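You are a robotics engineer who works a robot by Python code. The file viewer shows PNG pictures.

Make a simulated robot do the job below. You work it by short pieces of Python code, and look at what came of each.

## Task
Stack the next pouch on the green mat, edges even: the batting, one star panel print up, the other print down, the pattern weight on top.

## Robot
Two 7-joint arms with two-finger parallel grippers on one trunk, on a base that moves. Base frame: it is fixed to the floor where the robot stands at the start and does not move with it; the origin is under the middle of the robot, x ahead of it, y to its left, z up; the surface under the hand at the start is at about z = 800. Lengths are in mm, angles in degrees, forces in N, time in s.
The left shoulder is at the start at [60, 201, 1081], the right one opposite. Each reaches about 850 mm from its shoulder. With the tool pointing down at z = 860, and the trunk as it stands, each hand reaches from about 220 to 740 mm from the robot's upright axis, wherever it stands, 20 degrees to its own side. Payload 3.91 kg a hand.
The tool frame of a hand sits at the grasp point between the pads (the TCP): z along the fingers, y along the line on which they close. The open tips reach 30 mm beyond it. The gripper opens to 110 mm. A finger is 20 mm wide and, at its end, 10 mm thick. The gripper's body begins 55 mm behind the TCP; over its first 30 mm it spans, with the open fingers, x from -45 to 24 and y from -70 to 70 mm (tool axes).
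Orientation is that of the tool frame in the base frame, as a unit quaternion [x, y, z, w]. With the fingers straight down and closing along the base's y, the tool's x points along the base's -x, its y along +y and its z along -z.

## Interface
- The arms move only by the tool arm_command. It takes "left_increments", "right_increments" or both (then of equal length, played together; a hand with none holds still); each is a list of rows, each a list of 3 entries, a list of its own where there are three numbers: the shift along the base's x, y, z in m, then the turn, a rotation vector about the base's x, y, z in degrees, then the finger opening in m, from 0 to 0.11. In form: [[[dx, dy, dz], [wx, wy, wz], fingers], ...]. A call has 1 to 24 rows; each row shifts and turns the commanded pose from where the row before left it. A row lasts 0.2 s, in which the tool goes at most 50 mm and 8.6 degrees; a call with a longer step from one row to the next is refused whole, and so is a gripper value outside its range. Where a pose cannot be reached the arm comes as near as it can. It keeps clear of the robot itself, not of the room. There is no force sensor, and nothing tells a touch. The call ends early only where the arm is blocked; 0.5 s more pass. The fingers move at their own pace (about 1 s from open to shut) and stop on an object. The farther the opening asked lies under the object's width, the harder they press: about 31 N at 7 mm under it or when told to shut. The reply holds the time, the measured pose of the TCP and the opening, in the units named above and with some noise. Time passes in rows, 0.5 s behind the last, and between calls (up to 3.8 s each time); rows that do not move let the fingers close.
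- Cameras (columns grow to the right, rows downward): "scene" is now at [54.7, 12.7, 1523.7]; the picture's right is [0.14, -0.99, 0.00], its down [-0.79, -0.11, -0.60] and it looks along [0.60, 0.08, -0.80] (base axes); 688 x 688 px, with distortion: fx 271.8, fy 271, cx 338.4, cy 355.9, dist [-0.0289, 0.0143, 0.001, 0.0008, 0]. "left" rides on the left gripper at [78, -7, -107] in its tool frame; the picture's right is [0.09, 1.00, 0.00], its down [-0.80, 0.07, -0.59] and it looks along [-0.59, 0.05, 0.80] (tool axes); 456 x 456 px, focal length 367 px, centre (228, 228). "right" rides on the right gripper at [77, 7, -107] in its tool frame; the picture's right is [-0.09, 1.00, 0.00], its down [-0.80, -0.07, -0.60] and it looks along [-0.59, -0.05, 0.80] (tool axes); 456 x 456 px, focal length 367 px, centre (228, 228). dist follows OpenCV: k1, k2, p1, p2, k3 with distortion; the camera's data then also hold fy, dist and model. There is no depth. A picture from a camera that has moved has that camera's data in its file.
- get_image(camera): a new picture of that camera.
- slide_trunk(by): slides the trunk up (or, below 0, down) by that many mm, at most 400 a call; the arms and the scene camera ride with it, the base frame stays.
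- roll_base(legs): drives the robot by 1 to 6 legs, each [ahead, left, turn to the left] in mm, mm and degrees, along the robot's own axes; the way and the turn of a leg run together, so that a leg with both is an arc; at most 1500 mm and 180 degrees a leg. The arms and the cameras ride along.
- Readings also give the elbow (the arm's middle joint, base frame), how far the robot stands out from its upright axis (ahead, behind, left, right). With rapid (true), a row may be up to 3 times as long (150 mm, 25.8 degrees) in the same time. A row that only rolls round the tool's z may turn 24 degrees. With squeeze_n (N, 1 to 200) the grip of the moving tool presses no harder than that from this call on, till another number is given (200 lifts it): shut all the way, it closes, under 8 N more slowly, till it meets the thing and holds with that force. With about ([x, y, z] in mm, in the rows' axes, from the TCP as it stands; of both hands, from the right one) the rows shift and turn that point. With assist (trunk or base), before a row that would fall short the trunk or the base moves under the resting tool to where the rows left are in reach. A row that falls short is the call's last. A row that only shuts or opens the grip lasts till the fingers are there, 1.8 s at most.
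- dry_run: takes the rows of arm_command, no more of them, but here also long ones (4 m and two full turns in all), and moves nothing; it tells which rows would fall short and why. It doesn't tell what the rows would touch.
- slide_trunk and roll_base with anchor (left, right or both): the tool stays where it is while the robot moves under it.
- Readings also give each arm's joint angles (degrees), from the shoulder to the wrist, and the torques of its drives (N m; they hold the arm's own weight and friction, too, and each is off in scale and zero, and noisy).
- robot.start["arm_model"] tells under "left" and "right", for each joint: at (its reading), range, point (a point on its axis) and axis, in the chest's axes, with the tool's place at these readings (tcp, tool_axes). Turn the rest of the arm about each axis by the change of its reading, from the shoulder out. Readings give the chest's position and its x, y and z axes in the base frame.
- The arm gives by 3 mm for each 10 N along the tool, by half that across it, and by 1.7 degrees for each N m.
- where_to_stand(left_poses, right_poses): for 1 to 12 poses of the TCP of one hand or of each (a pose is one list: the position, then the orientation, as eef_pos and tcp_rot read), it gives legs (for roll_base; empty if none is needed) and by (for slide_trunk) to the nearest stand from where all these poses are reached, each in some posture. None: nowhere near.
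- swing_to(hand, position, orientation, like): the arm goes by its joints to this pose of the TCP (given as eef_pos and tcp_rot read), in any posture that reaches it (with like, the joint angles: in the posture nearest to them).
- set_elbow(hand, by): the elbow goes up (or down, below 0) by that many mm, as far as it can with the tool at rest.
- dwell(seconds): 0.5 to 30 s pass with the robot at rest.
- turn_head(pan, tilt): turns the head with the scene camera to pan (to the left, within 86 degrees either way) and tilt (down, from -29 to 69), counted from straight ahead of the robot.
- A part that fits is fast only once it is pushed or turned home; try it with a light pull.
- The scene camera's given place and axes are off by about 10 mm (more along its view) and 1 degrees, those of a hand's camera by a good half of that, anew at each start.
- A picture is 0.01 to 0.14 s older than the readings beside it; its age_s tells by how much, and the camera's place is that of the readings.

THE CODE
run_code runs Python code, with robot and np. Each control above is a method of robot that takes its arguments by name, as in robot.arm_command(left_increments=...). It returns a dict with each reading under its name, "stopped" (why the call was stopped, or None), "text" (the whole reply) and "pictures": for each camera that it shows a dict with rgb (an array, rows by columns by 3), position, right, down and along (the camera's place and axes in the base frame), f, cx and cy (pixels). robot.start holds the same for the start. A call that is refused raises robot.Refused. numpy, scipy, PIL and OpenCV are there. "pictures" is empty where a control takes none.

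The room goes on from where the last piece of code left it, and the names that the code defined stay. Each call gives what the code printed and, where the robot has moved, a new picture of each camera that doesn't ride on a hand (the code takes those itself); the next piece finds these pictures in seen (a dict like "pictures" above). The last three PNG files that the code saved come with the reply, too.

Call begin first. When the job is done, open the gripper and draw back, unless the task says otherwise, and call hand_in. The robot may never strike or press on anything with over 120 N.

Request:
begin()

```text
The code runs in /workdir/runs/start0.
time: 0.0
left_eef_pos: [290.4, 510.6, 1059.3]
left_tcp_rot: [0.001, 1.0, 0.0, -0.001]
left_grip_width: 110.0
left_joint angles: [42.3, 2.7, -2.4, 98.1, -15.4, 65.7, -40.0]
left_joint torques: [-1.77, -9.84, 1.86, -5.81, -0.03, 0.06, -0.03]
left_elbow: [71.9, 328.4, 1395.2]
right_eef_pos: [430.0, -116.5, 1039.1]
right_tcp_rot: [0.0, 1.0, 0.0, -0.001]
right_grip_width: 109.9
right_joint angles: [-31.5, 25.2, -14.5, 101.5, -14.8, 61.1, 25.9]
right_joint torques: [-3.31, -8.56, 1.62, -6.55, -0.06, 0.07, -0.05]
right_elbow: [183.3, -236.3, 1394.1]
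trunk travel left (down, up): [-525.0, 65.0]
robot x, y, heading: [0.2, -2.5, -0.1]
stands out: [483.0, 287.0, 581.0, 298.0]
chest position: [1.5, 1.5, 1080.4]
chest axes: [[1.0, 0.0, -0.0013], [0.0, 1.0, -0.0008], [0.0013, 0.0008, 1.0]]
head pan, tilt: [7.9, 52.8]
at 0 s; pictures: scene
```

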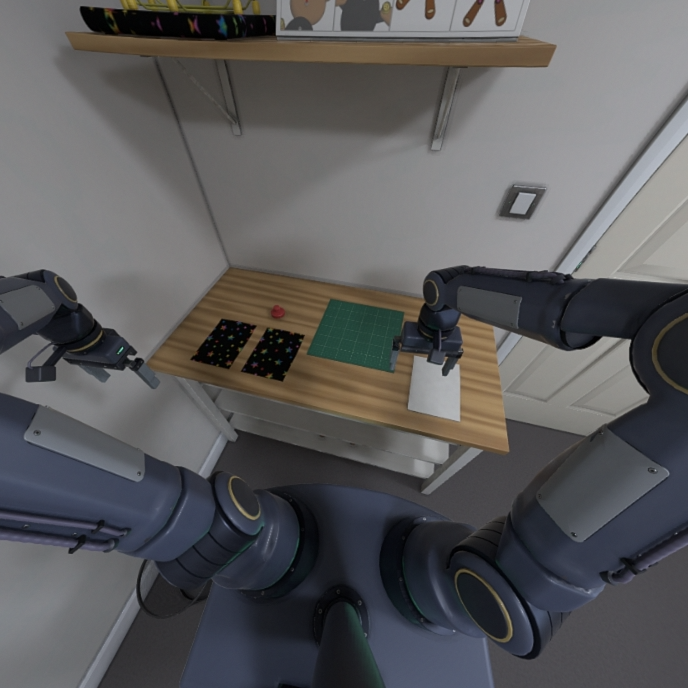

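```python
from PIL import Image
import cv2
print(robot.start.keys())
print(robot.start['arm_model'])
def save(p,name,scale=1,crop=None):
    im=Image.fromarray(p['rgb'])
    if crop: im=im.crop(crop)
    if scale!=1: im=im.resize((int(im.width*scale),int(im.height*scale)),Image.LANCZOS)
    im.save(name)
s=robot.get_image(camera='scene'); print(s['text'])
S=s['pictures']['scene']; print({k:v for k,v in S.items() if k!='rgb'})
save(S,'s.png',3,(140,240,520,470))
for c in ['left','right']:
    r=robot.get_image(camera=c); p=r['pictures'][c]; print({k:v for k,v in p.items() if k!='rgb'}); save(p,c+'.png',2)
```

```text
dict_keys(['stopped', 'text', 'time', 'left_eef_pos', 'left_tcp_rot', 'left_grip_width', 'left_joint angles', 'left_joint torques', 'left_elbow', 'right_eef_pos', 'right_tcp_rot', 'right_grip_width', 'right_joint angles', 'right_joint torques', 'right_elbow', 'trunk travel left (down, up)', 'robot x, y, heading', 'stands out', 'chest position', 'chest axes', 'head pan, tilt', 'pictures', 'arm_model'])
{'left': {'at': [42.32, 2.69, -2.37, 98.05, -15.39, 65.65, -39.97], 'range': [[-129.0, 129.0], [-84.0, 118.0], [-147.0, 147.0], [2.0, 152.0], [-164.0, 164.0], [-115.0, 115.0], [-172.0, 172.0]], 'point': [[58.8, 145.5, -150.8], [58.6, 200.5, 0.5], [62.0, 238.2, 94.5], [69.9, 326.1, 314.1], [139.7, 384.6, 273.1], [288.0, 508.8, 185.9], [288.1, 508.9, 115.9]], 'axis': [[-0.0012, 0.3421, 0.9397], [-0.6729, 0.6948, -0.2539], [-0.0335, -0.3715, -0.9278], [-0.7028, 0.6688, -0.2424], [-0.6989, -0.5856, 0.4107], [-0.6424, 0.7664, -0.0005], [-0.0016, -0.0008, 1.0]], 'slides': [False, False, False, False, False, False, False], 'tcp': [288.3, 509.0, -19.1], 'tool_axes': [[-1.0, 0.0, -0.0016], [0.0, 1.0, 0.0008], [0.0016, 0.0008, -1.0]]}, 'right': {'at': [-31.48, 25.2, -14.55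, 101.5, -14.77, 61.14, 25.88], 'range': [[-129.0, 129.0], [-84.0, 118.0], [-147.0, 147.0], [2.0, 152.0], [-164.0, 164.0], [-115.0, 115.0], [-172.0, 172.0]], 'point': [[58.8, -147.0, -151.0], [58.6, -202.3, 0.1], [95.3, -212.6, 94.1], [180.9, -236.8, 313.3], [259.6, -198.6, 265.3], [427.0, -117.4, 163.2], [427.1, -117.3, 93.2]], 'axis': [[0.0012, 0.3437, -0.9391], [-0.5225, 0.8009, 0.2924], [0.3619, -0.1022, 0.9266], [-0.3118, 0.9234, 0.2236], [0.7887, 0.3828, -0.4811], [-0.4366, 0.8997, 0.0001], [0.0016, 0.0009, -1.0]], 'slides': [False, False, False, False, False, False, False], 'tcp': [427.3, -117.2, -41.8], 'tool_axes': [[-1.0, -0.0001, -0.0016], [-0.0001, 1.0, 0.0009], [0.0016, 0.0009, -1.0]]}}
taken
{'position': array([  54.7,   12.7, 1523.7]), 'right': array([ 1.375e-01, -9.905e-01,  6.000e-04]), 'down': array([-0.7895, -0.1099, -0.6038]), 'along': array([ 0.5981,  0.0825, -0.7971]), 'f': 271.8, 'cx': 338.4, 'cy': 355.9, 'fy': 271.0, 'dist': array([-0.0289,  0.0143,  0.001 ,  0.0008,  0.    ]), 'model': 'radial', 'age_s': 0.109}
{'position': array([ 213.7,  504.3, 1167.7]), 'right': array([-8.790e-02,  9.961e-01, -2.000e-04]), 'down': array([0.8019, 0.0709, 0.5932]), 'along': array([ 0.591,  0.052, -0.805]), 'f': 366.6, 'cx': 228.0, 'cy': 228.0, 'age_s': 0.107}
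{'position': array([ 352.8, -106.9, 1144.2]), 'right': array([ 8.630e-02,  9.962e-01, -8.000e-04]), 'down': array([ 0.8017, -0.069 ,  0.5937]), 'along': array([ 0.5914, -0.0519, -0.8047]), 'f': 366.6, 'cx': 228.0, 'cy': 228.0, 'age_s': 0.117}
at 0 s; pictures: s.png, left.png, right.png
```

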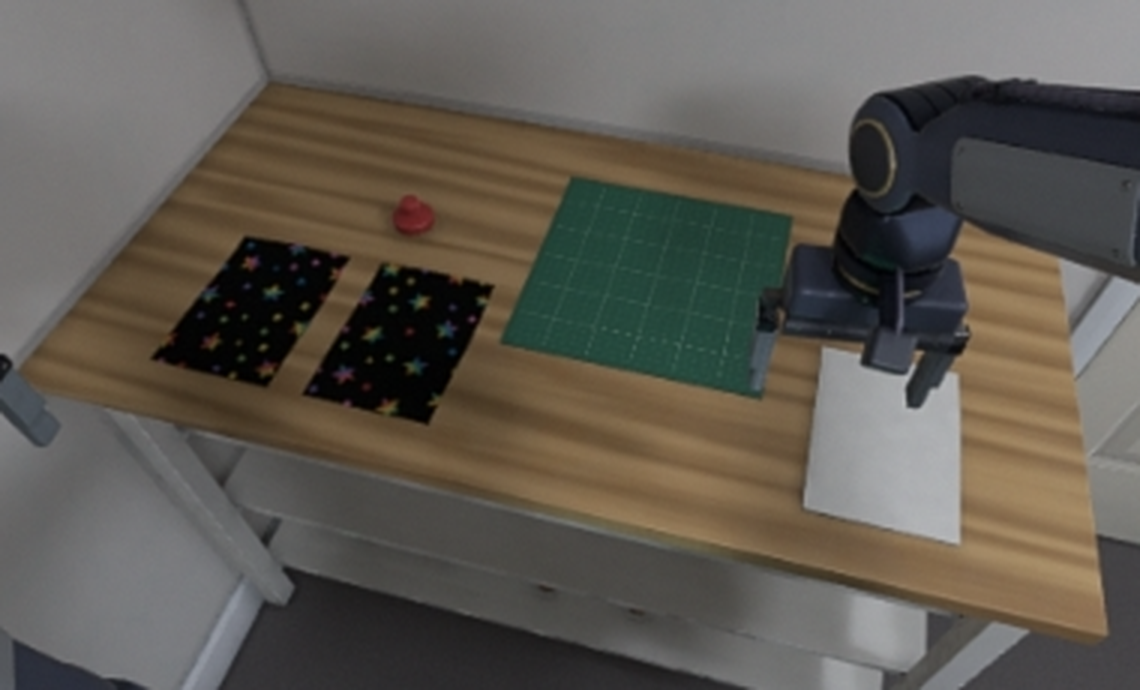

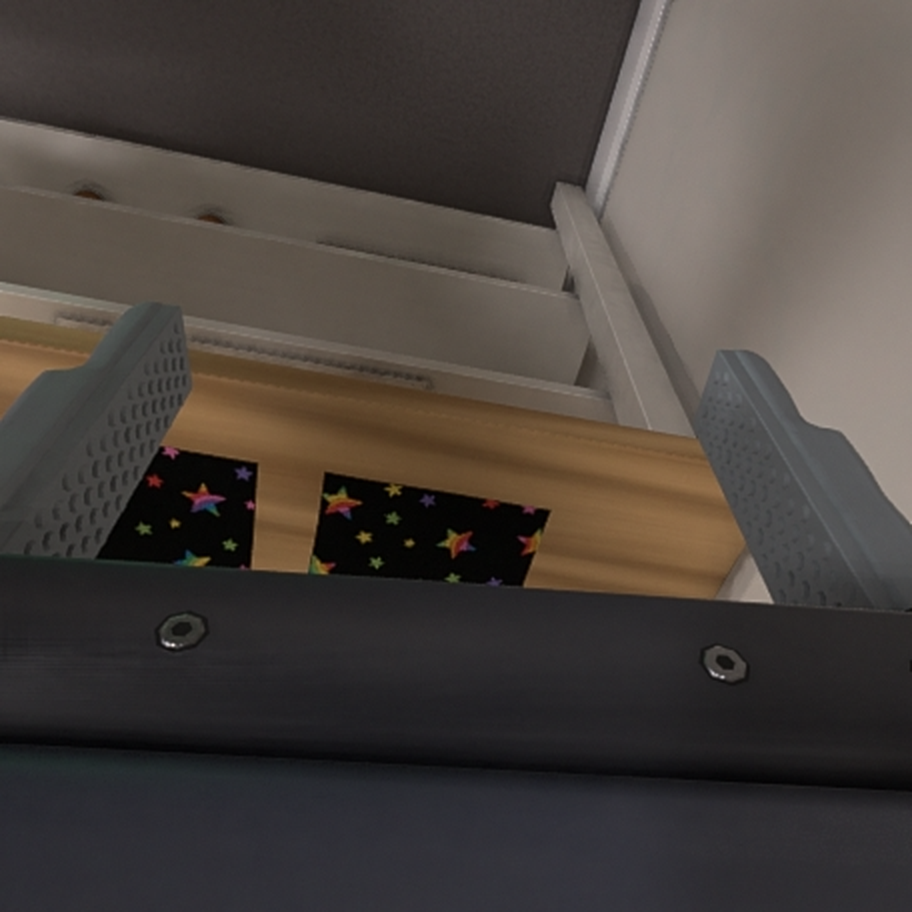

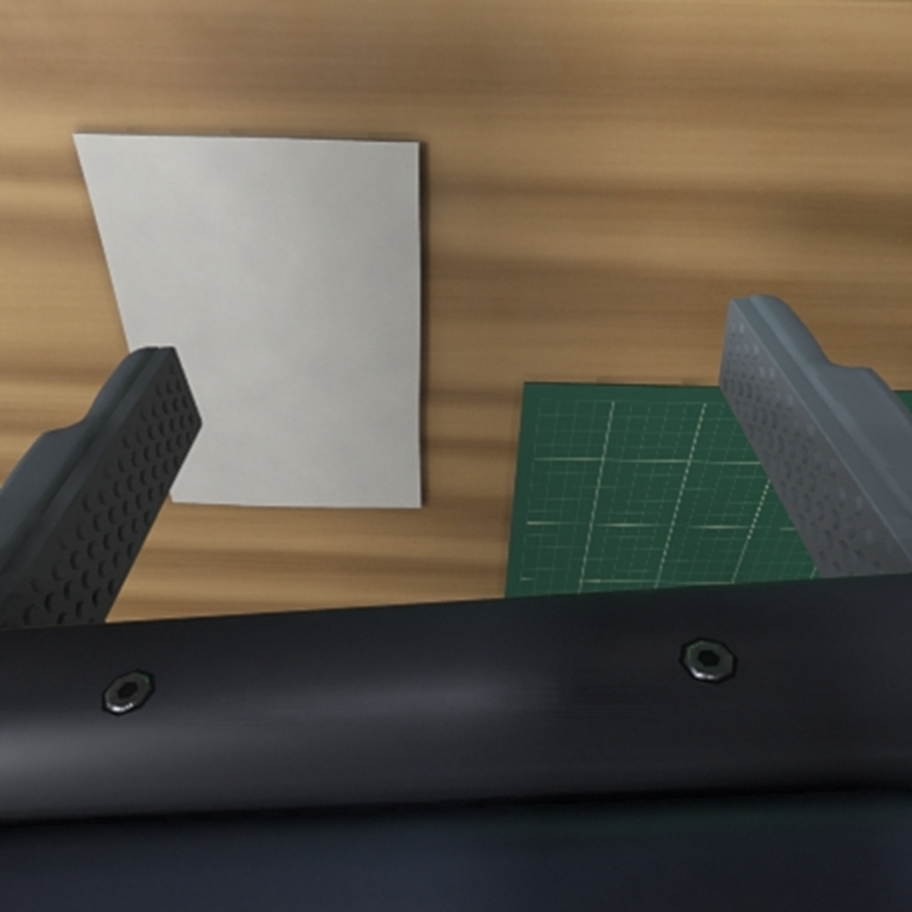

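```python
from scipy.spatial.transform import Rotation as R
np.set_printoptions(precision=1,suppress=True,linewidth=150)
def ray(p,uv):
    uv=np.array(uv,float).reshape(-1,2)
    K=np.array([[p['f'],0,p['cx']],[0,p.get('fy',p['f']),p['cy']],[0,0,1]])
    n=cv2.undistortPoints(uv.reshape(-1,1,2),K,np.array(p.get('dist',np.zeros(5)),float)).reshape(-1,2)
    return n[:,:1]*p['right']+n[:,1:]*p['down']+p['along']
def bp(p,uv,z=800):
    d=ray(p,uv); t=(z-p['position'][2])/d[:,2]
    return p['position']+d*t[:,None]
def proj(p,X):
    X=np.array(X,float).reshape(-1,3)-p['position']
    M=np.linalg.inv(np.array([p['right'],p['down'],p['along']]).T)
    c=X@M.T
    K=np.array([[p['f'],0,p['cx']],[0,p.get('fy',p['f']),p['cy']],[0,0,1]])
    uv,_=cv2.projectPoints(c.reshape(-1,1,3),np.zeros(3),np.zeros(3),K,np.array(p.get('dist',np.zeros(5)),float))
    return uv.reshape(-1,2)
def sc(pts): return np.array(pts)/3+[140,240]-0.5
for n,pts in dict(A=[(152,358),(268,386),(350,256),(245,236)],B=[(303,394),(429,424),(495,285),(382,262)],mat=[(501,343),(762,398),(793,216),(572,177)],bat=[(804,508),(960,544),(959,374),(823,348)],w=[(413,222)],table=[(20,365),(1107,636),(270,82)]).items():
    print(n,bp(S,sc(pts)))
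PL=robot.get_image(camera='left')['pictures']['left'];PR=robot.get_image(camera='right')['pictures']['right']
print(bp(PR,np.array([(74,133),(419,142),(420,507),(173,502),(525,382)])/2-.25))
print(bp(PL,np.array([(325,472),(551,510),(258,463)])/2-.25))
```

```text
A [[517.5 576.6 800. ]
 [499.2 433.  800. ]
 [698.4 406.5 800. ]
 [714.  549.  800. ]]
B [[494.5 391.5 800. ]
 [476.5 247.3 800. ]
 [676.  220.2 800. ]
 [693.9 364.5 800. ]]
mat [[ 591.6  195.   800. ]
 [ 557.2  -95.9  800. ]
 [ 844.  -130.8  800. ]
 [ 878.5  159.7  800. ]]
bat [[ 433.3 -138.6  800. ]
 [ 415.5 -284.9  800. ]
 [ 618.8 -309.3  800. ]
 [ 634.3 -162.4  800. ]]
w [[766.6 346.1 800. ]]
table [[ 488.   719.3  800. ]
 [ 343.9 -403.7  800. ]
 [1029.6  642.1  800. ]]
[[ 415.  -281.6  800. ]
 [ 431.8 -130.7  800. ]
 [ 642.3 -154.8  800. ]
 [ 625.4 -304.8  800. ]
 [ 558.9  -87.7  800. ]]
[[503.1 446.2 800. ]
 [521.8 593.9 800. ]
 [499.7 404.5 800. ]]
at 0 s; pictures: none, as the robot has not moved
```

```python
ST={'r':robot.start}
GR={'left':0.11,'right':0.11}
def upd(r):
    if 'left_eef_pos' in r: ST['r']=r
    if r.get('stopped'): print('STOPPED:',r['stopped'])
    return r
def pose(h):
    r=ST['r']; return np.array(r[h+'_eef_pos'],float),R.from_quat(r[h+'_tcp_rot'])
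DOWN=R.from_quat([0,1,0,0])
def ori(yaw=0,tilt=0,roll=0):
    # tilt>0: fingers point forward (along the yawed x); roll about the yawed x
    return R.from_euler('z',yaw,degrees=True)*R.from_euler('x',roll,degrees=True)*R.from_euler('y',-tilt,degrees=True)*DOWN
def mkrows(h,wps,step=40,astep=7.5,start=None,n=None):
    p,q=start if start is not None else pose(h); g=GR[h]; rows=[]
    for w in wps:
        P=np.array(w[0],float) if w[0] is not None else p; Q=w[1] if len(w)>1 and w[1] is not None else q
        if len(w)>2 and w[2] is not None: g=w[2]/1000
        dv=(Q*q.inv()).as_rotvec(degrees=True); d=P-p
        k=n or max(1,int(np.ceil(max(np.linalg.norm(d)/step,np.linalg.norm(dv)/astep))))
        rows+=[[list(map(float,d/k/1000)),list(map(float,dv/k)),float(g)] for _ in range(k)]
        p,q=P,Q
    return rows
def play(L=None,Rr=None,**kw):
    n=max(len(L or []),len(Rr or []))
    def pad(x): return x+[[[0,0,0],[0,0,0],x[-1][2]]]*(n-len(x))
    if L: L=pad(L)
    if Rr: Rr=pad(Rr)
    for i in range(0,n,24):
        a={}
        if L: a['left_increments']=L[i:i+24]; GR['left']=L[i:i+24][-1][2]
        if Rr: a['right_increments']=Rr[i:i+24]; GR['right']=Rr[i:i+24][-1][2]
        r=upd(robot.arm_command(**a,**kw))
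        if r.get('stopped'): print(r['text']); break
    return r
def go(h,*wps,step=40,astep=7.5,**kw):
    rows=mkrows(h,wps,step,astep)
    return play(rows,None,**kw) if h=='left' else play(None,rows,**kw)
def show(h=None):
    r=ST['r']
    for k in ([h] if h else ['left','right']):
        p,q=pose(k); print(k,p,'z',np.round(q.as_matrix()[:,2],3).tolist(),'y',np.round(q.as_matrix()[:,1],3).tolist(),'w',r[k+'_grip_width'],'J',r[k+'_joint angles'],'T',r[k+'_joint torques'])
LOG=[]
def snap(c,name=None,scale=2):
    r=robot.get_image(camera=c); p=r['pictures'][c]
    if c!='scene':
        p['tcp']=pose(c)
    p['cam']=c; LOG.append(p)
    if name: save(p,name,scale)
    return p
def dry(h,*wps):
    rows=mkrows(h,wps,step=150,astep=25)
    print(robot.dry_run(**{h+'_increments':rows})['text'])
dry('left',([540,440,1040],ori(-7,-10)))
dry('right',([480,-220,960],ori(-7,-10)))
print(bp(S,[(345,485)],300),bp(S,[(345,485)],400))
```

```text
every row is in reach
every row is in reach
[[306.7  19.4 300. ]] [[286.1  18.8 400. ]]
at 0 s; pictures: scene
```

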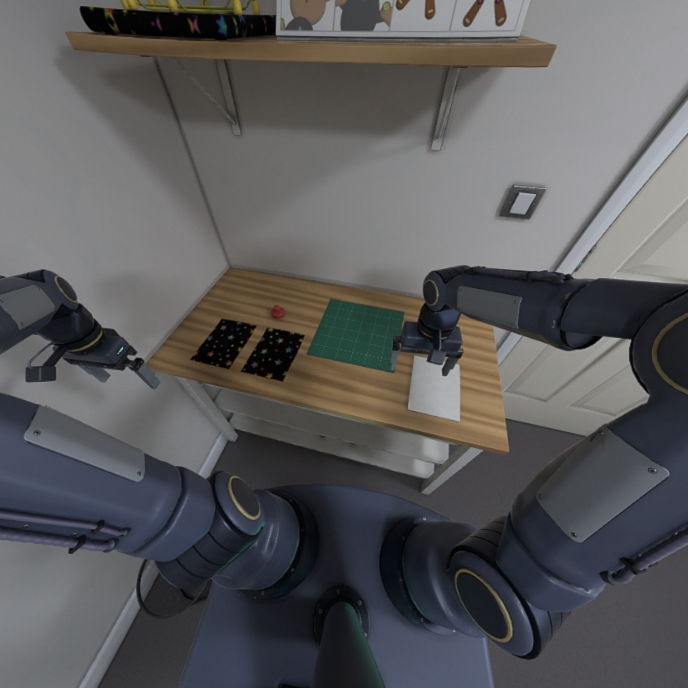

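```python
play(mkrows('left',[([500,400,1040],ori(-7,-8))]),mkrows('right',[([440,-210,930],ori(-7,0))]))
show()
PL=snap('left','left.png');PR=snap('right','right.png')
```

```text
left [ 499.5  399.2 1042. ] z [-0.137, 0.014, -0.99] y [0.12, 0.993, -0.002] w 110.0 J [19.0, 31.7, 6.2, 70.6, -25.5, 81.8, -14.6] T [-4.84, -14.38, 2.51, -5.96, 0.03, 0.25, 0.01]
right [ 438.6 -209.2  928.8] z [0.0, 0.0, -1.0] y [0.122, 0.993, 0.0] w 109.9 J [-16.4, 32.2, -19.1, 108.4, -15.1, 41.6, 18.4] T [-3.63, -10.13, 0.98, -4.91, -0.06, 0.07, 0.0]
at 2 s; pictures: scene, left.png, right.png
```

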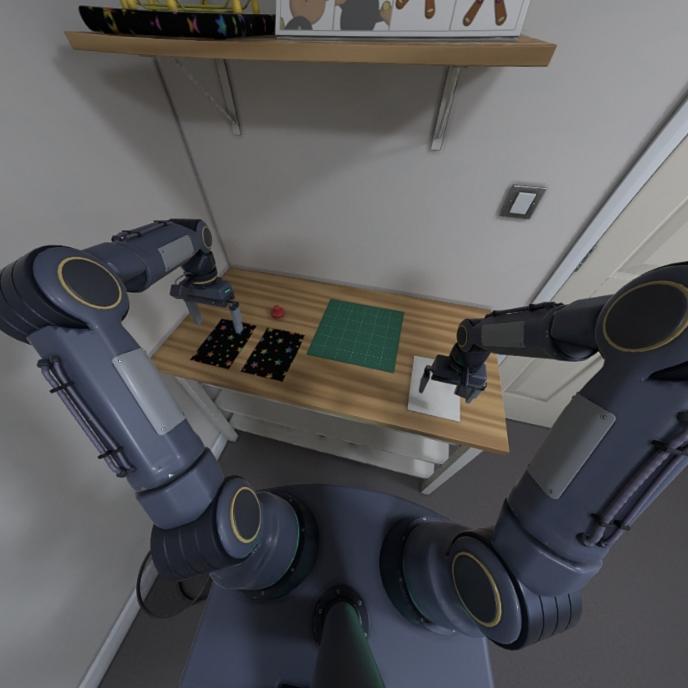

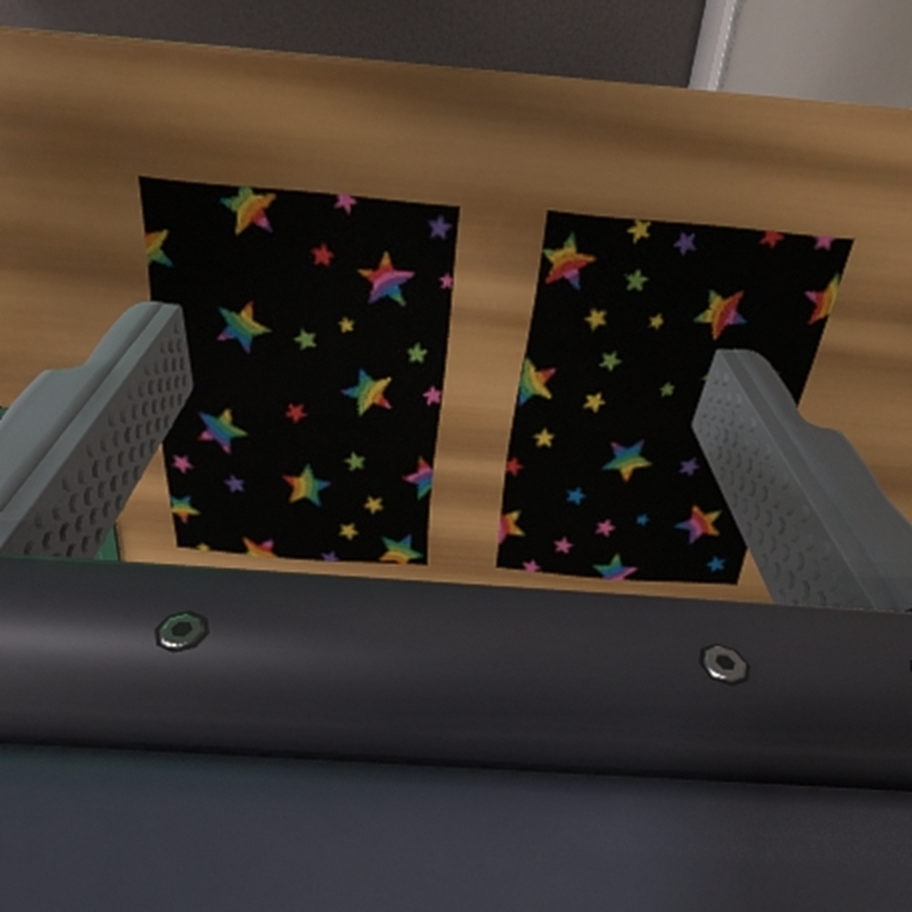

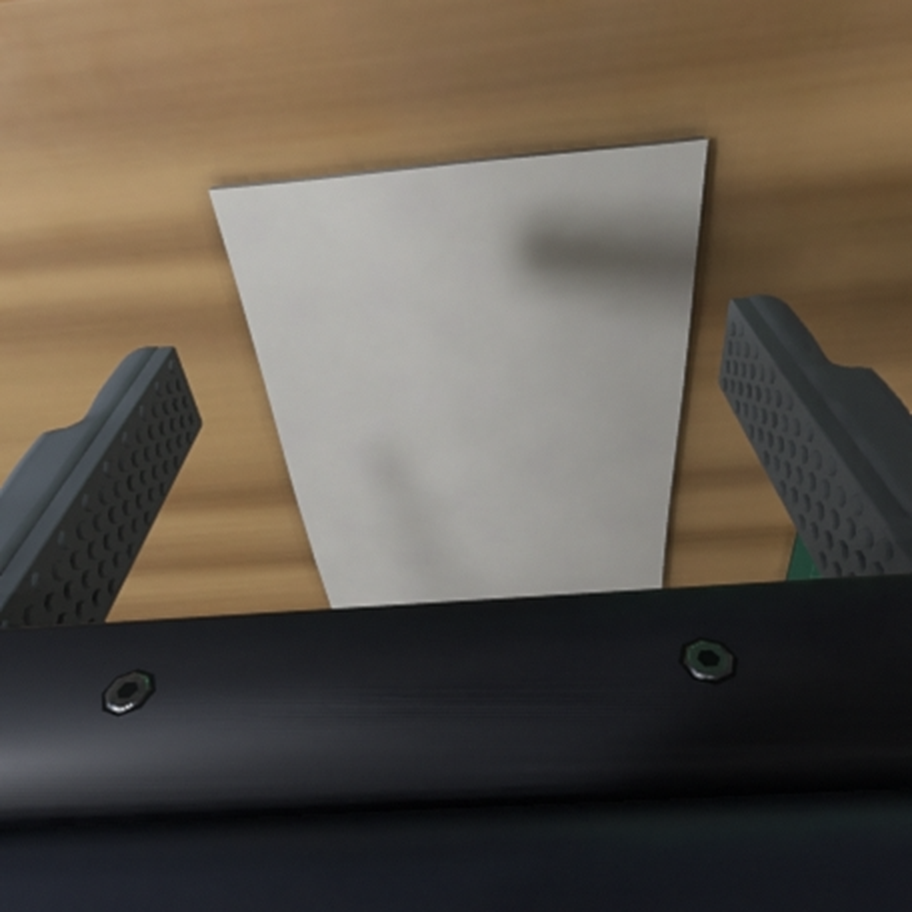

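```python
CAL=[PL,PR]
viewsL=[([500,330,960],ori(-7,0)),([540,330,960],ori(-45,-10)),([540,300,980],ori(35,-5)),([560,300,1000],ori(-60,5)),([560,420,930],ori(-7,-20)),([600,380,950],ori(-90,-10))]
viewsR=[([500,-200,1000],ori(-7,-10)),([520,-200,960],ori(40,0)),([500,-160,960],ori(-45,-5)),([560,-200,1000],ori(70,5)),([600,-20,980],ori(-7,0)),([560,-180,930],ori(-7,-25))]
for a,b in zip(viewsL,viewsR):
    print(robot.dry_run(left_increments=mkrows('left',[a],n=1),right_increments=mkrows('right',[b],n=1))['text'])
```

```text
every row is in reach
every row is in reach
every row is in reach
every row is in reach
every row is in reach
every row is in reach
at 2 s; pictures: scene
```

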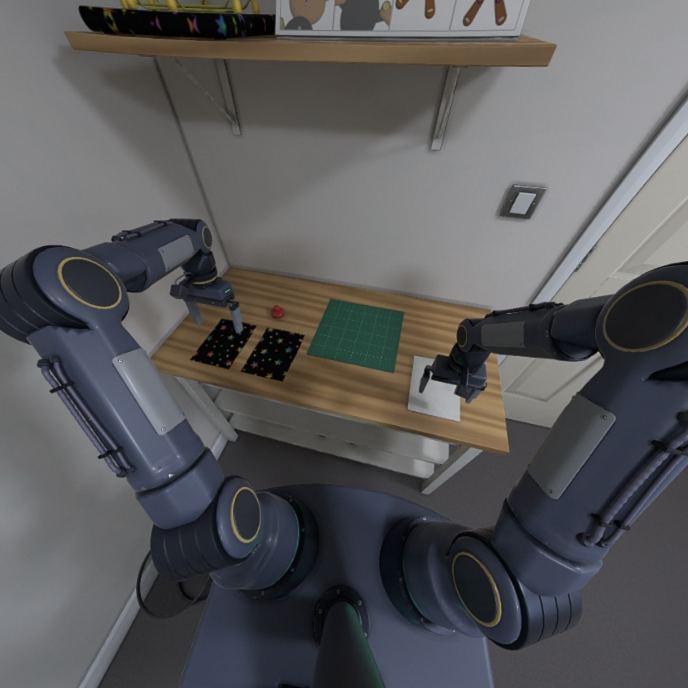

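```python
def sheet(ps,name,cols=3,h=310):
    ims=[p['rgb'][:h] if isinstance(p,dict) else p for p in ps]
    while len(ims)%cols: ims.append(np.zeros_like(ims[0]))
    Image.fromarray(np.vstack([np.hstack(ims[i:i+cols]) for i in range(0,len(ims),cols)])).save(name)
for a,b in zip(viewsL,viewsR):
    play(mkrows('left',[a]),mkrows('right',[b]))
    upd(robot.dwell(seconds=0.5))
    CAL+= [snap('left'),snap('right')]
    print(ST['r']['left_elbow'],ST['r']['right_elbow'],ST['r']['stands out'],ST['r']['chest position'],ST['r']['robot x, y, heading'])
sheet(CAL[2::2],'cl.png');sheet(CAL[3::2],'cr.png')
for p in CAL:
    P,Q=p['tcp']; print(p['cam'],Q.inv().apply(p['position']-P),np.round(Q.inv().apply(p['along']),3).tolist())
```

```text
[233.8, 346.3, 1329.5] [259.2, -241.4, 1349.7] [582.0, 287.0, 411.0, 300.0] [2.5, 0.6, 1081.0] [0.2, -2.5, -0.1]
[281.6, 344.7, 1293.5] [266.4, -269.3, 1338.6] [612.0, 287.0, 412.0, 329.0] [3.8, -0.3, 1080.9] [0.2, -2.5, -0.1]
[269.7, 313.0, 1321.4] [266.8, -208.4, 1351.9] [599.0, 287.0, 380.0, 293.0] [3.7, -0.2, 1080.9] [0.2, -2.5, -0.1]
[256.6, 358.3, 1303.8] [273.1, -287.4, 1328.4] [629.0, 287.0, 431.0, 356.0] [3.8, -0.4, 1081.2] [0.2, -2.5, -0.1]
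[332.5, 346.5, 1214.6] [322.8, -135.0, 1284.8] [683.0, 287.0, 491.0, 294.0] [2.8, 1.3, 1082.1] [0.2, -2.5, -0.1]
[301.1, 352.2, 1259.7] [356.4, -224.7, 1239.5] [698.0, 287.0, 460.0, 287.0] [3.2, 0.5, 1078.4] [0.2, -2.5, -0.1]
left [  76.9   -5.4 -106.2] [-0.591, 0.051, 0.805]
right [  77.3    6.  -106. ] [-0.592, -0.053, 0.804]
left [  77.    -6.5 -107.8] [-0.592, 0.053, 0.804]
right [  79.4    7.8 -106.6] [-0.589, -0.05, 0.806]
left [  78.1   -6.8 -106.8] [-0.592, 0.053, 0.805]
right [  77.     7.3 -107.6] [-0.592, -0.052, 0.804]
left [  77.9   -7.1 -106.6] [-0.593, 0.051, 0.804]
right [  78.4    7.4 -106.2] [-0.593, -0.053, 0.803]
left [  79.    -6.9 -106.8] [-0.592, 0.056, 0.804]
right [  77.8    8.2 -106.6] [-0.59, -0.052, 0.805]
left [  78.3   -5.7 -106.6] [-0.591, 0.051, 0.805]
right [  76.5    7.1 -106.8] [-0.593, -0.053, 0.804]
left [  78.8   -6.6 -106.7] [-0.592, 0.054, 0.804]
right [  78.2    5.4 -105.8] [-0.593, -0.055, 0.804]
at 22 s; pictures: scene, cl.png, cr.png
```

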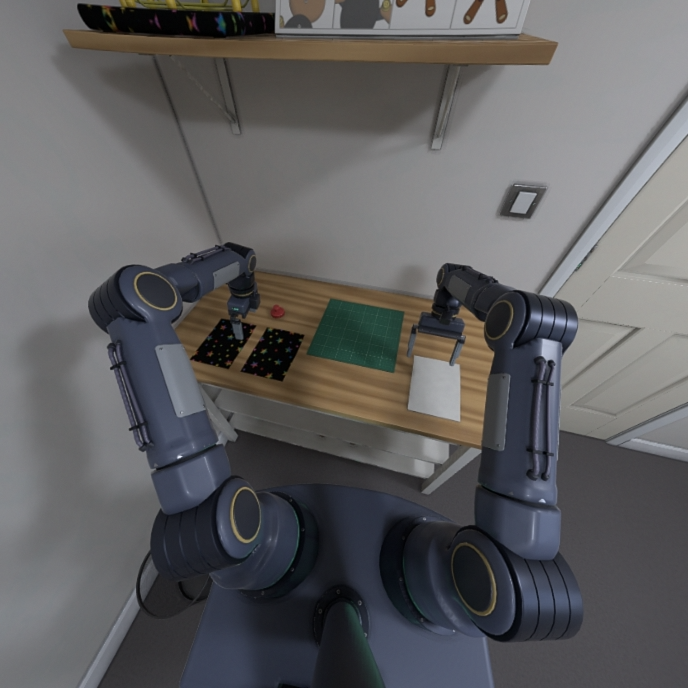

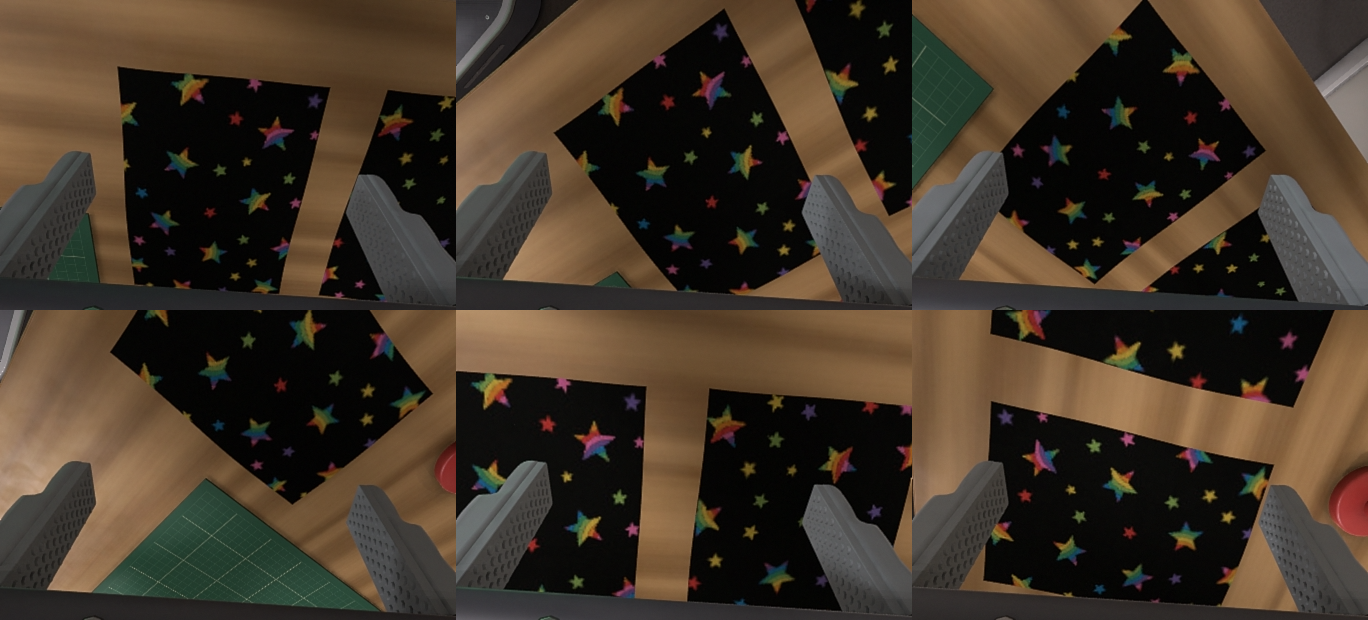

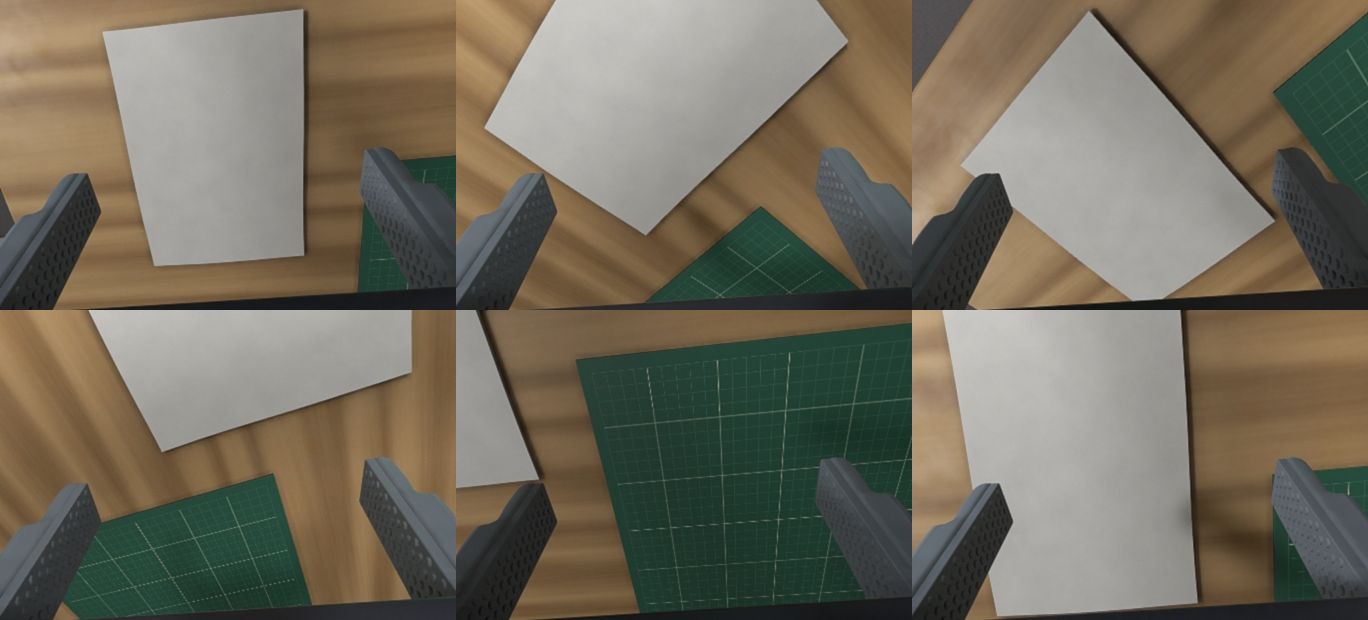

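```python
from scipy.optimize import least_squares
offs=[(0,0),(456,0),(912,0),(0,310),(456,310),(912,310)]
obsL=[dict(Bnr=(118,67),Bnl=(330,88),Anr=(388,90)),dict(Bnr=(554,132),Bnl=(724,9),Afr=(889,216),Mnl=(618,272)),dict(Bnl=(1265,151),Bfl=(1095,283),Mnl=(993,89)),dict(Bnr=(110,351),Bfr=(292,504),Bfl=(433,394),Mnl=(206,479)),dict(Bnl=(646,387),Anr=(710,389)),dict(Bnl=(992,401),Bnr=(984,580),Bfl=(1274,465),Anr=(991,334),Afr=(1293,407))]
obsR=[dict(Wnr=(103,32),Wnl=(303,9),Wfl=(304,255),Wfr=(154,265)),dict(Wfr=(485,128),Wfl=(646,235),Wnl=(848,41),Mnr=(761,207)),dict(Wnl=(1090,11),Wnr=(961,166),Wfl=(1275,220),Mnr=(1273,92)),dict(Wfl=(162,451),Wnl=(412,372),Mnr=(273,474)),dict(Wfl=(539,479),Mnr=(576,360)),dict(Wfl=(1197,602),Wfr=(997,615))]
OBS=[]
for i in range(6):
    for o,p in ((obsL[i],CAL[2+2*i]),(obsR[i],CAL[3+2*i])):
        for k,v in o.items(): OBS.append((p,k,np.array(v,float)-offs[i]))
for k,v in dict(Bnr=(139,177),Bnl=(459,207),Bfl=(427,564),Bfr=(177,546),Anr=(548,210),Anl=(854,240),Afl=(738,584),Afr=(497,567)).items(): OBS.append((CAL[0],k,np.array(v)/2))
for k,v in dict(Wnr=(210,190),Wnl=(708,140)).items(): OBS.append((CAL[1],k,np.array(v)/2))
names=sorted({o[1] for o in OBS})
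def corr(p,c):
    M=np.array([p['right'],p['down'],p['along']]).T
    M2=M@R.from_rotvec(c[3:6],degrees=True).as_matrix()
    q=dict(p); q['position']=p['position']+M@c[:3]; q['right'],q['down'],q['along']=M2.T
    return q
x0=[0]*12+[801,804,802]
for n in names: x0+=list(np.mean([bp(p,uv)[0] for p,k,uv in OBS if k==n],0)[:2])
def pts(x): return {n:np.r_[x[15+2*i:17+2*i],x[12+{'A':0,'B':0,'W':1,'M':2}[n[0]]]] for i,n in enumerate(names)}
def res(x):
    P=pts(x); r=[]
    for p,k,uv in OBS:
        c=x[:6] if p['cam']=='left' else x[6:12]
        r+=list((proj(corr(p,c),P[k])[0]-uv)/1.2)
    r+=list(x[:12]/np.array([4,4,4,.5,.5,.5]*2))
    return np.array(r)
so=least_squares(res,np.array(x0,float)); x=so.x
sd=np.sqrt(np.diag(np.linalg.inv(so.jac.T@so.jac)))
print(np.round(x[:15],2).tolist(),np.round(sd[:15],2).tolist(),np.sqrt(np.mean(so.fun**2)))
CC={'left':x[:6],'right':x[6:12]}
PT=pts(x)
for k,v in PT.items(): print(k,v)
for a in 'ABW':
    c=[PT[a+k] for k in ['nr','nl','fl','fr']]
    print(a,[round(np.linalg.norm(c[i]-c[(i+1)%4]),1) for i in range(4)],np.degrees(np.arctan2(*(c[2]+c[3]-c[0]-c[1])[1::-1])))
print(np.linalg.norm(PT['Mnl']-PT['Mnr']),np.degrees(np.arctan2(*(PT['Mnl']-PT['Mnr'])[1::-1]))-90)
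```

```text
[1.98, 1.93, -3.34, 0.25, -0.29, 0.12, 4.5, 1.48, 1.16, -0.33, -0.9, 0.14, 803.19, 807.67, 804.17] [1.31, 1.27, 1.53, 0.21, 0.23, 0.2, 1.56, 1.75, 1.56, 0.26, 0.28, 0.18, 1.8, 1.79, 1.96] 0.5402412383081918
Afl [726.6 567.6 803.2]
Afr [707.  419.1 803.2]
Anl [520.4 593.3 803.2]
Anr [501.  446.  803.2]
Bfl [703.4 377.7 803.2]
Bfr [684.3 230.3 803.2]
Bnl [498.  404.4 803.2]
Bnr [478.6 257.8 803.2]
Mnl [597.7 205.9 804.2]
Mnr [561.6 -91.1 804.2]
Wfl [ 641.  -157.4  807.7]
Wfr [ 623.7 -305.4  807.7]
Wnl [ 434.1 -131.9  807.7]
Wnr [ 415.9 -280.4  807.7]
A [np.float64(148.6), np.float64(207.8), np.float64(149.8), np.float64(207.7)] -7.284530375722174
B [np.float64(147.8), np.float64(207.2), np.float64(148.7), np.float64(207.5)] -7.5156778630912395
W [np.float64(149.6), np.float64(208.5), np.float64(149.1), np.float64(209.3)] -6.944586638456946
299.22834795267414 -6.928906902274292
at 22 s; pictures: none, as the robot has not moved
```

```python
def snapc(c,name=None,scale=2):
    p=snap(c,name,scale)
    return corr(p,CC[c]) if c in CC else p
def avgpose(h,n=4):
    ps=[];qs=[];ts=[]
    for i in range(n):
        r=upd(robot.dwell(seconds=0.5)); ps.append(r[h+'_eef_pos']); qs.append(r[h+'_tcp_rot']); ts.append(r[h+'_joint torques'])
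    P=np.mean(ps,0); Q=R.from_quat(qs).mean()
    ST['r']=dict(r); ST['r'][h+'_eef_pos']=P; ST['r'][h+'_tcp_rot']=Q.as_quat()
    return P,Q,np.mean(ts,0)
def inc(h,d=(0,0,0),w=(0,0,0),g=None,n=1,**kw):
    g=GR[h] if g is None else g/1000
    rows=[[[float(a)/1000/n for a in d],[float(a)/n for a in w],float(g)] for _ in range(n)]
    return play(rows,None,**kw) if h=='left' else play(None,rows,**kw)
go('right',([480,-60,900],ori(-7),30),([480,-60,842]))
P,Q,T=avgpose('right');print(P,T)
T0=T
for i in range(10):
    inc('right',(0,0,-1.5))
    P,Q,T=avgpose('right',2);print(i,P,np.round(T,2).tolist())
    if abs(T[1]-T0[1])>3.5: break
```

```text
Traceback (most recent call last):
  File "code8", line 16, in <module>
    go('right',([480,-60,900],ori(-7),30),([480,-60,842]))
    ~~^^^^^^^^^^^^^^^^^^^^^^^^^^^^^^^^^^^^^^^^^^^^^^^^^^^^
  File "code3", line 37, in go
    rows=mkrows(h,wps,step,astep)
  File "code3", line 19, in mkrows
    dv=(Q*q.inv()).as_rotvec(degrees=True); d=P-p
        ~^~~~~~~~
TypeError: unsupported operand type(s) for *: 'int' and 'scipy.spatial.transform._rotation.Rotation'
at 22 s; pictures: none, as the robot has not moved
```

```python
go('right',([480,-60,900],ori(-7),30),([480,-60,842],))
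P,Q,T=avgpose('right');print(P,T)
T0=T
for i in range(10):
    inc('right',(0,0,-1.5))
    P,Q,T=avgpose('right',2);print(i,P,np.round(T,2).tolist())
    if abs(T[1]-T0[1])>3.5: break
```

```text
[479.2 -60.6 841.8] [ -4.4 -13.8   0.7  -4.9  -0.    0.1   0. ]
0 [479.  -62.1 840.8] [-4.47, -13.86, 0.57, -4.94, -0.01, 0.12, 0.06]
1 [479.1 -62.1 839.8] [-4.18, -14.2, 0.42, -4.78, -0.02, 0.13, 0.03]
2 [481.4 -61.1 837.6] [-4.42, -14.14, 0.58, -4.64, -0.02, 0.09, 0.03]
3 [480.8 -61.5 837. ] [-4.35, -13.96, 0.64, -4.76, 0.0, 0.09, 0.06]
4 [482.  -62.  834.2] [-4.38, -14.14, 0.59, -4.64, -0.05, 0.1, 0.06]
5 [480.6 -63.4 832.8] [-4.44, -14.27, 0.65, -4.64, -0.02, 0.1, 0.05]
6 [482.6 -62.3 832.2] [-4.27, -14.17, 0.68, -4.99, -0.02, 0.12, 0.05]
7 [481.2 -61.  830. ] [-4.21, -13.81, 0.22, -4.27, -0.11, 0.2, 0.05]
8 [481.1 -60.9 830. ] [-4.03, -12.4, 1.06, -4.34, 0.06, -0.1, 0.04]
9 [481.1 -60.9 830. ] [-3.62, -11.85, -0.05, -3.83, -0.15, -0.16, 0.0]
at 40 s; pictures: scene
```

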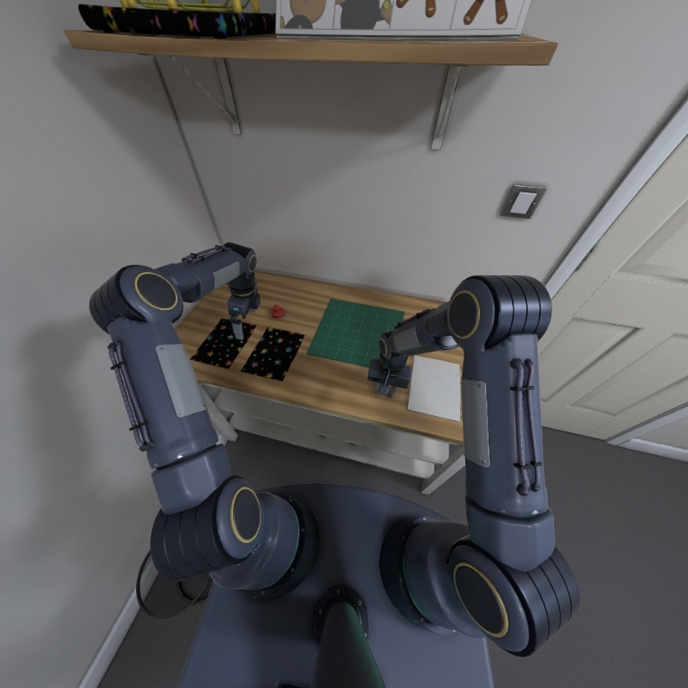

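```python
inc('right',(0,0,40),n=2)
for i in range(6):
    r=upd(robot.dwell(seconds=0.5)); p=snap('right'); P,Q=p['tcp']
    print(r['right_eef_pos'],r['right_tcp_rot'],p['position'],Q.inv().apply(p['position']-P))
def res2(x): return np.r_[res(x),(x[12]-801)/0.4,(x[14]-802.3)/0.7]
so=least_squares(res2,x); x=so.x
print(np.round(x[:15],2).tolist(),np.sqrt(np.mean(so.fun**2)))
CC={'left':x[:6],'right':x[6:12]}
PT=pts(x)
TY=-6.95
RT=R.from_euler('z',TY,degrees=True)
def T2B(p): return RT.apply(p)
def B2T(p): return RT.inv().apply(p)
for k,v in PT.items(): print(k,v,B2T(v))
print(B2T(bp(corr(CAL[0],CC['left']),np.array([(0,27),(400,62),(900,106)])/2)))
```

```text
[479.7, -64.1, 865.9] [0.062, 0.998, -0.001, -0.001] [405.2 -45.3 973.1] [  76.5    9.2 -107.1]
[479.7, -64.1, 865.9] [0.062, 0.998, -0.001, -0.001] [405.2 -45.3 973. ] [  76.5    9.2 -107. ]
[479.7, -64.1, 865.9] [0.062, 0.998, -0.001, -0.001] [405.2 -45.3 973. ] [  76.5    9.2 -107. ]
[479.7, -64.1, 865.9] [0.062, 0.998, -0.001, -0.001] [405.2 -45.3 973. ] [  76.5    9.2 -107. ]
[479.7, -64.1, 865.9] [0.062, 0.998, -0.001, -0.001] [405.2 -45.3 973. ] [  76.5    9.2 -107. ]
[479.7, -64.1, 865.9] [0.062, 0.998, -0.001, -0.001] [405.2 -45.3 973. ] [  76.5    9.2 -107. ]
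[1.88, 1.25, -2.24, 0.29, -0.24, 0.02, 4.71, 0.72, 2.1, -0.34, -0.92, 0.16, 801.09, 806.58, 802.44] 0.5495170891602499
Afl [726.4 568.3 801.1] [652.3 652.  801.1]
Afr [707.2 419.6 801.1] [651.2 502.1 801.1]
Anl [519.9 593.8 801.1] [444.2 652.3 801.1]
Anr [500.6 446.1 801.1] [443.  503.4 801.1]
Bfl [703.6 378.  801.1] [652.7 460.4 801.1]
Bfr [684.7 230.2 801.1] [651.8 311.4 801.1]
Bnl [497.6 404.5 801.1] [445.  461.7 801.1]
Bnr [478.6 257.5 801.1] [444.  313.5 801.1]
Mnl [597.8 205.9 802.4] [568.5 276.7 802.4]
Mnr [561.7 -90.9 802.4] [568.6 -22.3 802.4]
Wfl [ 640.8 -157.3  806.6] [655.2 -78.6 806.6]
Wfr [ 623.3 -305.3  806.6] [ 655.7 -227.7  806.6]
Wnl [ 434.1 -131.8  806.6] [446.8 -78.3 806.6]
Wnr [ 415.7 -280.2  806.6] [ 446.6 -227.8  806.6]
[[389.1 261.4 800. ]
 [387.5 430.8 800. ]
 [385.7 653.4 800. ]]
at 44 s; pictures: scene
```

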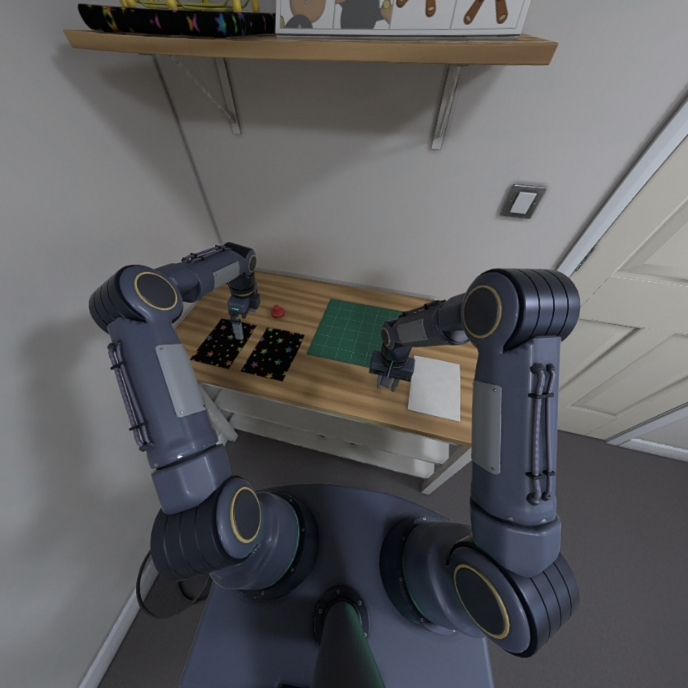

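```python
MOUNT={}
for h in ['left','right']:
    L=[p for p in CAL if p['cam']==h]
    off=np.mean([p['tcp'][1].inv().apply(p['position']-p['tcp'][0]) for p in L],0)
    rot=R.concatenate([p['tcp'][1].inv()*R.from_matrix(np.array([p['right'],p['down'],p['along']]).T) for p in L]).mean()
    MOUNT[h]=(off,rot); print(h,off)
def campose(h,p=None):
    p=p or robot.get_image(camera=h)['pictures'][h]
    Q=R.from_matrix(np.array([p['right'],p['down'],p['along']]).T)*MOUNT[h][1].inv()
    return p['position']-Q.apply(MOUNT[h][0]),Q
for i in range(6):
    inc('right',(0,0,1)); P,Q=campose('right'); print(np.round(P,2).tolist(),pose('right')[0],np.round((Q*ori(-7).inv()).as_rotvec(degrees=True),2).tolist())
def edgeQ(a,side=1,yaw=0):
    # fingers point ahead (table frame) and a degrees below level, closing in the upright plane; side=+1: camera on the left
    z=np.array([np.cos(np.radians(a)),0,-np.sin(np.radians(a))]); xx=np.array([0,side,0.]); y=np.cross(z,xx)
    return RT*R.from_euler('z',yaw,degrees=True)*R.from_matrix(np.array([xx,y,z]).T)
def tipP(t,Q): return T2B(t)-30*Q.as_matrix()[:,2]
for side in (1,-1):
  for a in (30,45):
    Q=edgeQ(a,side)
    print(side,a,end=' ');dry('right',(tipP([380,-153,880],Q),Q),(tipP([340,-153,803],Q),Q),(tipP([380,-153,803],Q),Q),(tipP([500,-153,1020],Q),Q),(tipP([800,127,1020],Q),Q),(tipP([636,127,812],Q),Q))
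```

```text
left [  78.    -6.4 -106.8]
right [  77.8    7.  -106.5]
[479.9, -64.1, 868.2] [480.8 -64.1 868.6] [-0.11, 0.09, -0.01]
[480.43, -62.89, 869.6] [479.2 -62.9 868.7] [-0.09, 0.08, 0.04]
[480.54, -63.27, 870.01] [479.4 -63.2 869.1] [-0.08, 0.07, 0.04]
[481.09, -62.78, 872.03] [481.7 -61.7 872. ] [-0.01, 0.04, 0.02]
[480.96, -63.0, 872.01] [481.6 -62.  872. ] [-0.02, 0.06, 0.02]
[480.69, -63.7, 872.97] [480.6 -63.2 872.8] [-0.12, -0.04, -0.15]
1 30 right hand would fall short: row 5, 6, 7, 8 (row 5: joint 4 at its end (1 is at the shoulder); short by 39.0 mm and 20.0 degrees; another posture of the arm reaches the last pose; with assist the robot looks for a place from which the rows are in reach)
1 45 right hand would fall short: row 4, 5 (row 4: joint 4 at its end (1 is at the shoulder); short by 17.0 mm and 8.0 degrees; another posture of the arm reaches the last pose; with assist the robot looks for a place from which the rows are in reach)
-1 30 right hand would fall short: row 5, 6, 7, 8, 14 (row 5: joint 4 at its end (1 is at the shoulder); short by 25.0 mm and 14.0 degrees; another posture of the arm reaches the last pose; with assist the robot looks for a place from which the rows are in reach)
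-1 45 right hand would fall short: row 4, 5 (row 4: joint 4 at its end (1 is at the shoulder); short by 13.0 mm and 6.0 degrees; another posture of the arm reaches the last pose; with assist the robot looks for a place from which the rows are in reach)
at 47 s; pictures: scene
```

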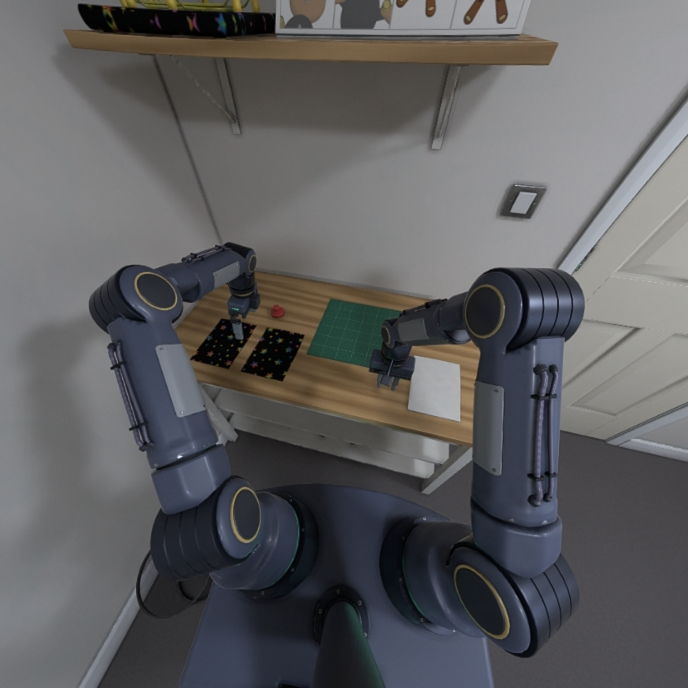

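```python
CMD={h:campose(h) for h in ['left','right']}
def sync(h): CMD[h]=campose(h)
def rows_for(h,wps,step=40,astep=7.5,n=None):
    rows=mkrows(h,wps,step,astep,start=CMD[h],n=n)
    return rows
def apply_rows(h,rows):
    p,q=CMD[h]
    for r_ in rows: p=p+np.array(r_[0])*1000; q=R.from_rotvec(r_[1],degrees=True)*q
    CMD[h]=(p,q)
def run(L=None,Rr=None,**kw):
    r=play(L,Rr,**kw)
    if L: apply_rows('left',L)
    if Rr: apply_rows('right',Rr)
    for h,x_ in (('left',L),('right',Rr)):
        if x_:
            P,Q=pose(h); e=P-CMD[h][0]; ea=(Q*CMD[h][1].inv()).magnitude()*57.3
            if r.get('stopped') or np.linalg.norm(e)>8 or ea>3:
                print('!! off',h,e,ea, r['text'][:300]); sync(h); r['off']=True
    return r
def go(h,*wps,step=40,astep=7.5,**kw):
    rows=rows_for(h,wps,step,astep)
    return run(rows,None,**kw) if h=='left' else run(None,rows,**kw)
def inc(h,d=(0,0,0),w=(0,0,0),g=None,n=1,**kw):
    g=GR[h] if g is None else g/1000; d=T2B(d); w=T2B(w)
    rows=[[[float(a)/1000/n for a in d],[float(a)/n for a in w],float(g)] for _ in range(n)]
    return run(rows,None,**kw) if h=='left' else run(None,rows,**kw)
def dry(h,*wps):
    rows=rows_for(h,wps,step=150,astep=25)
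    print(robot.dry_run(**{h+'_increments':rows})['text'])
def st(h):
    P,Q=campose(h); r=ST['r']
    print(h,'tip',B2T(P+30*Q.as_matrix()[:,2]),'err',B2T(P-CMD[h][0]),np.round((Q*CMD[h][1].inv()).as_rotvec(degrees=True),1),'w',r[h+'_grip_width'],'T',r[h+'_joint torques'],'J',r[h+'_joint angles'])
QD=RT*DOWN
go('right',(tipP([505,-153,850],QD),QD,70),(tipP([505,-153,812],QD),))
st('right')
for i in range(6):
    inc('right',(0,0,-2)); st('right')
    if campose('right')[0][2]-CMD['right'][0][2]>2: break
snap('right','right.png');
```

```text
right tip [ 507.6 -150.2  809.5] err [ 2.5  2.7 -2.5] [ 0.1 -0.2 -0.1] w 70.1 T [-3.91, -13.61, 0.85, -4.28, -0.06, 0.05, 0.05] J [-9.0, 48.3, -16.5, 98.8, -13.9, 33.8, 16.5]
right tip [ 505.1 -150.9  808.3] err [ 0.1  2.1 -1.7] [ 0.1 -0.1 -0. ] w 70.1 T [-4.65, -12.88, 1.11, -5.24, 0.01, 0.17, 0.05] J [-9.0, 48.4, -16.5, 99.1, -14.0, 33.4, 16.6]
right tip [ 505.9 -150.4  806.4] err [ 0.8  2.5 -1.6] [ 0.  -0.2  0. ] w 70.1 T [-4.32, -13.1, 0.61, -4.29, -0.08, 0.02, 0.06] J [-9.0, 48.6, -16.5, 99.1, -14.0, 33.2, 16.6]
right tip [ 505.7 -151.2  805.2] err [ 0.7  1.8 -0.8] [ 0.1 -0.2 -0.1] w 70.1 T [-4.27, -12.97, 0.46, -4.58, -0.02, 0.0, 0.04] J [-9.0, 48.8, -16.6, 99.2, -14.0, 33.0, 16.7]
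right tip [ 504.8 -151.7  804.1] err [-0.4  1.3  0.1] [ 0.1 -0.2 -0. ] w 70.1 T [-4.16, -12.25, 0.71, -4.02, 0.0, 0.05, 0.02] J [-9.0, 49.0, -16.6, 99.1, -14.0, 32.8, 16.7]
right tip [ 505.8 -150.7  804.8] err [0.6 2.3 2.8] [-0.1 -0.2 -0. ] w 70.1 T [-4.09, -12.03, 0.65, -4.04, 0.04, 0.07, 0.07] J [-8.9, 49.1, -16.6, 99.1, -14.0, 32.7, 16.7]
at 52 s; pictures: scene, right.png
```

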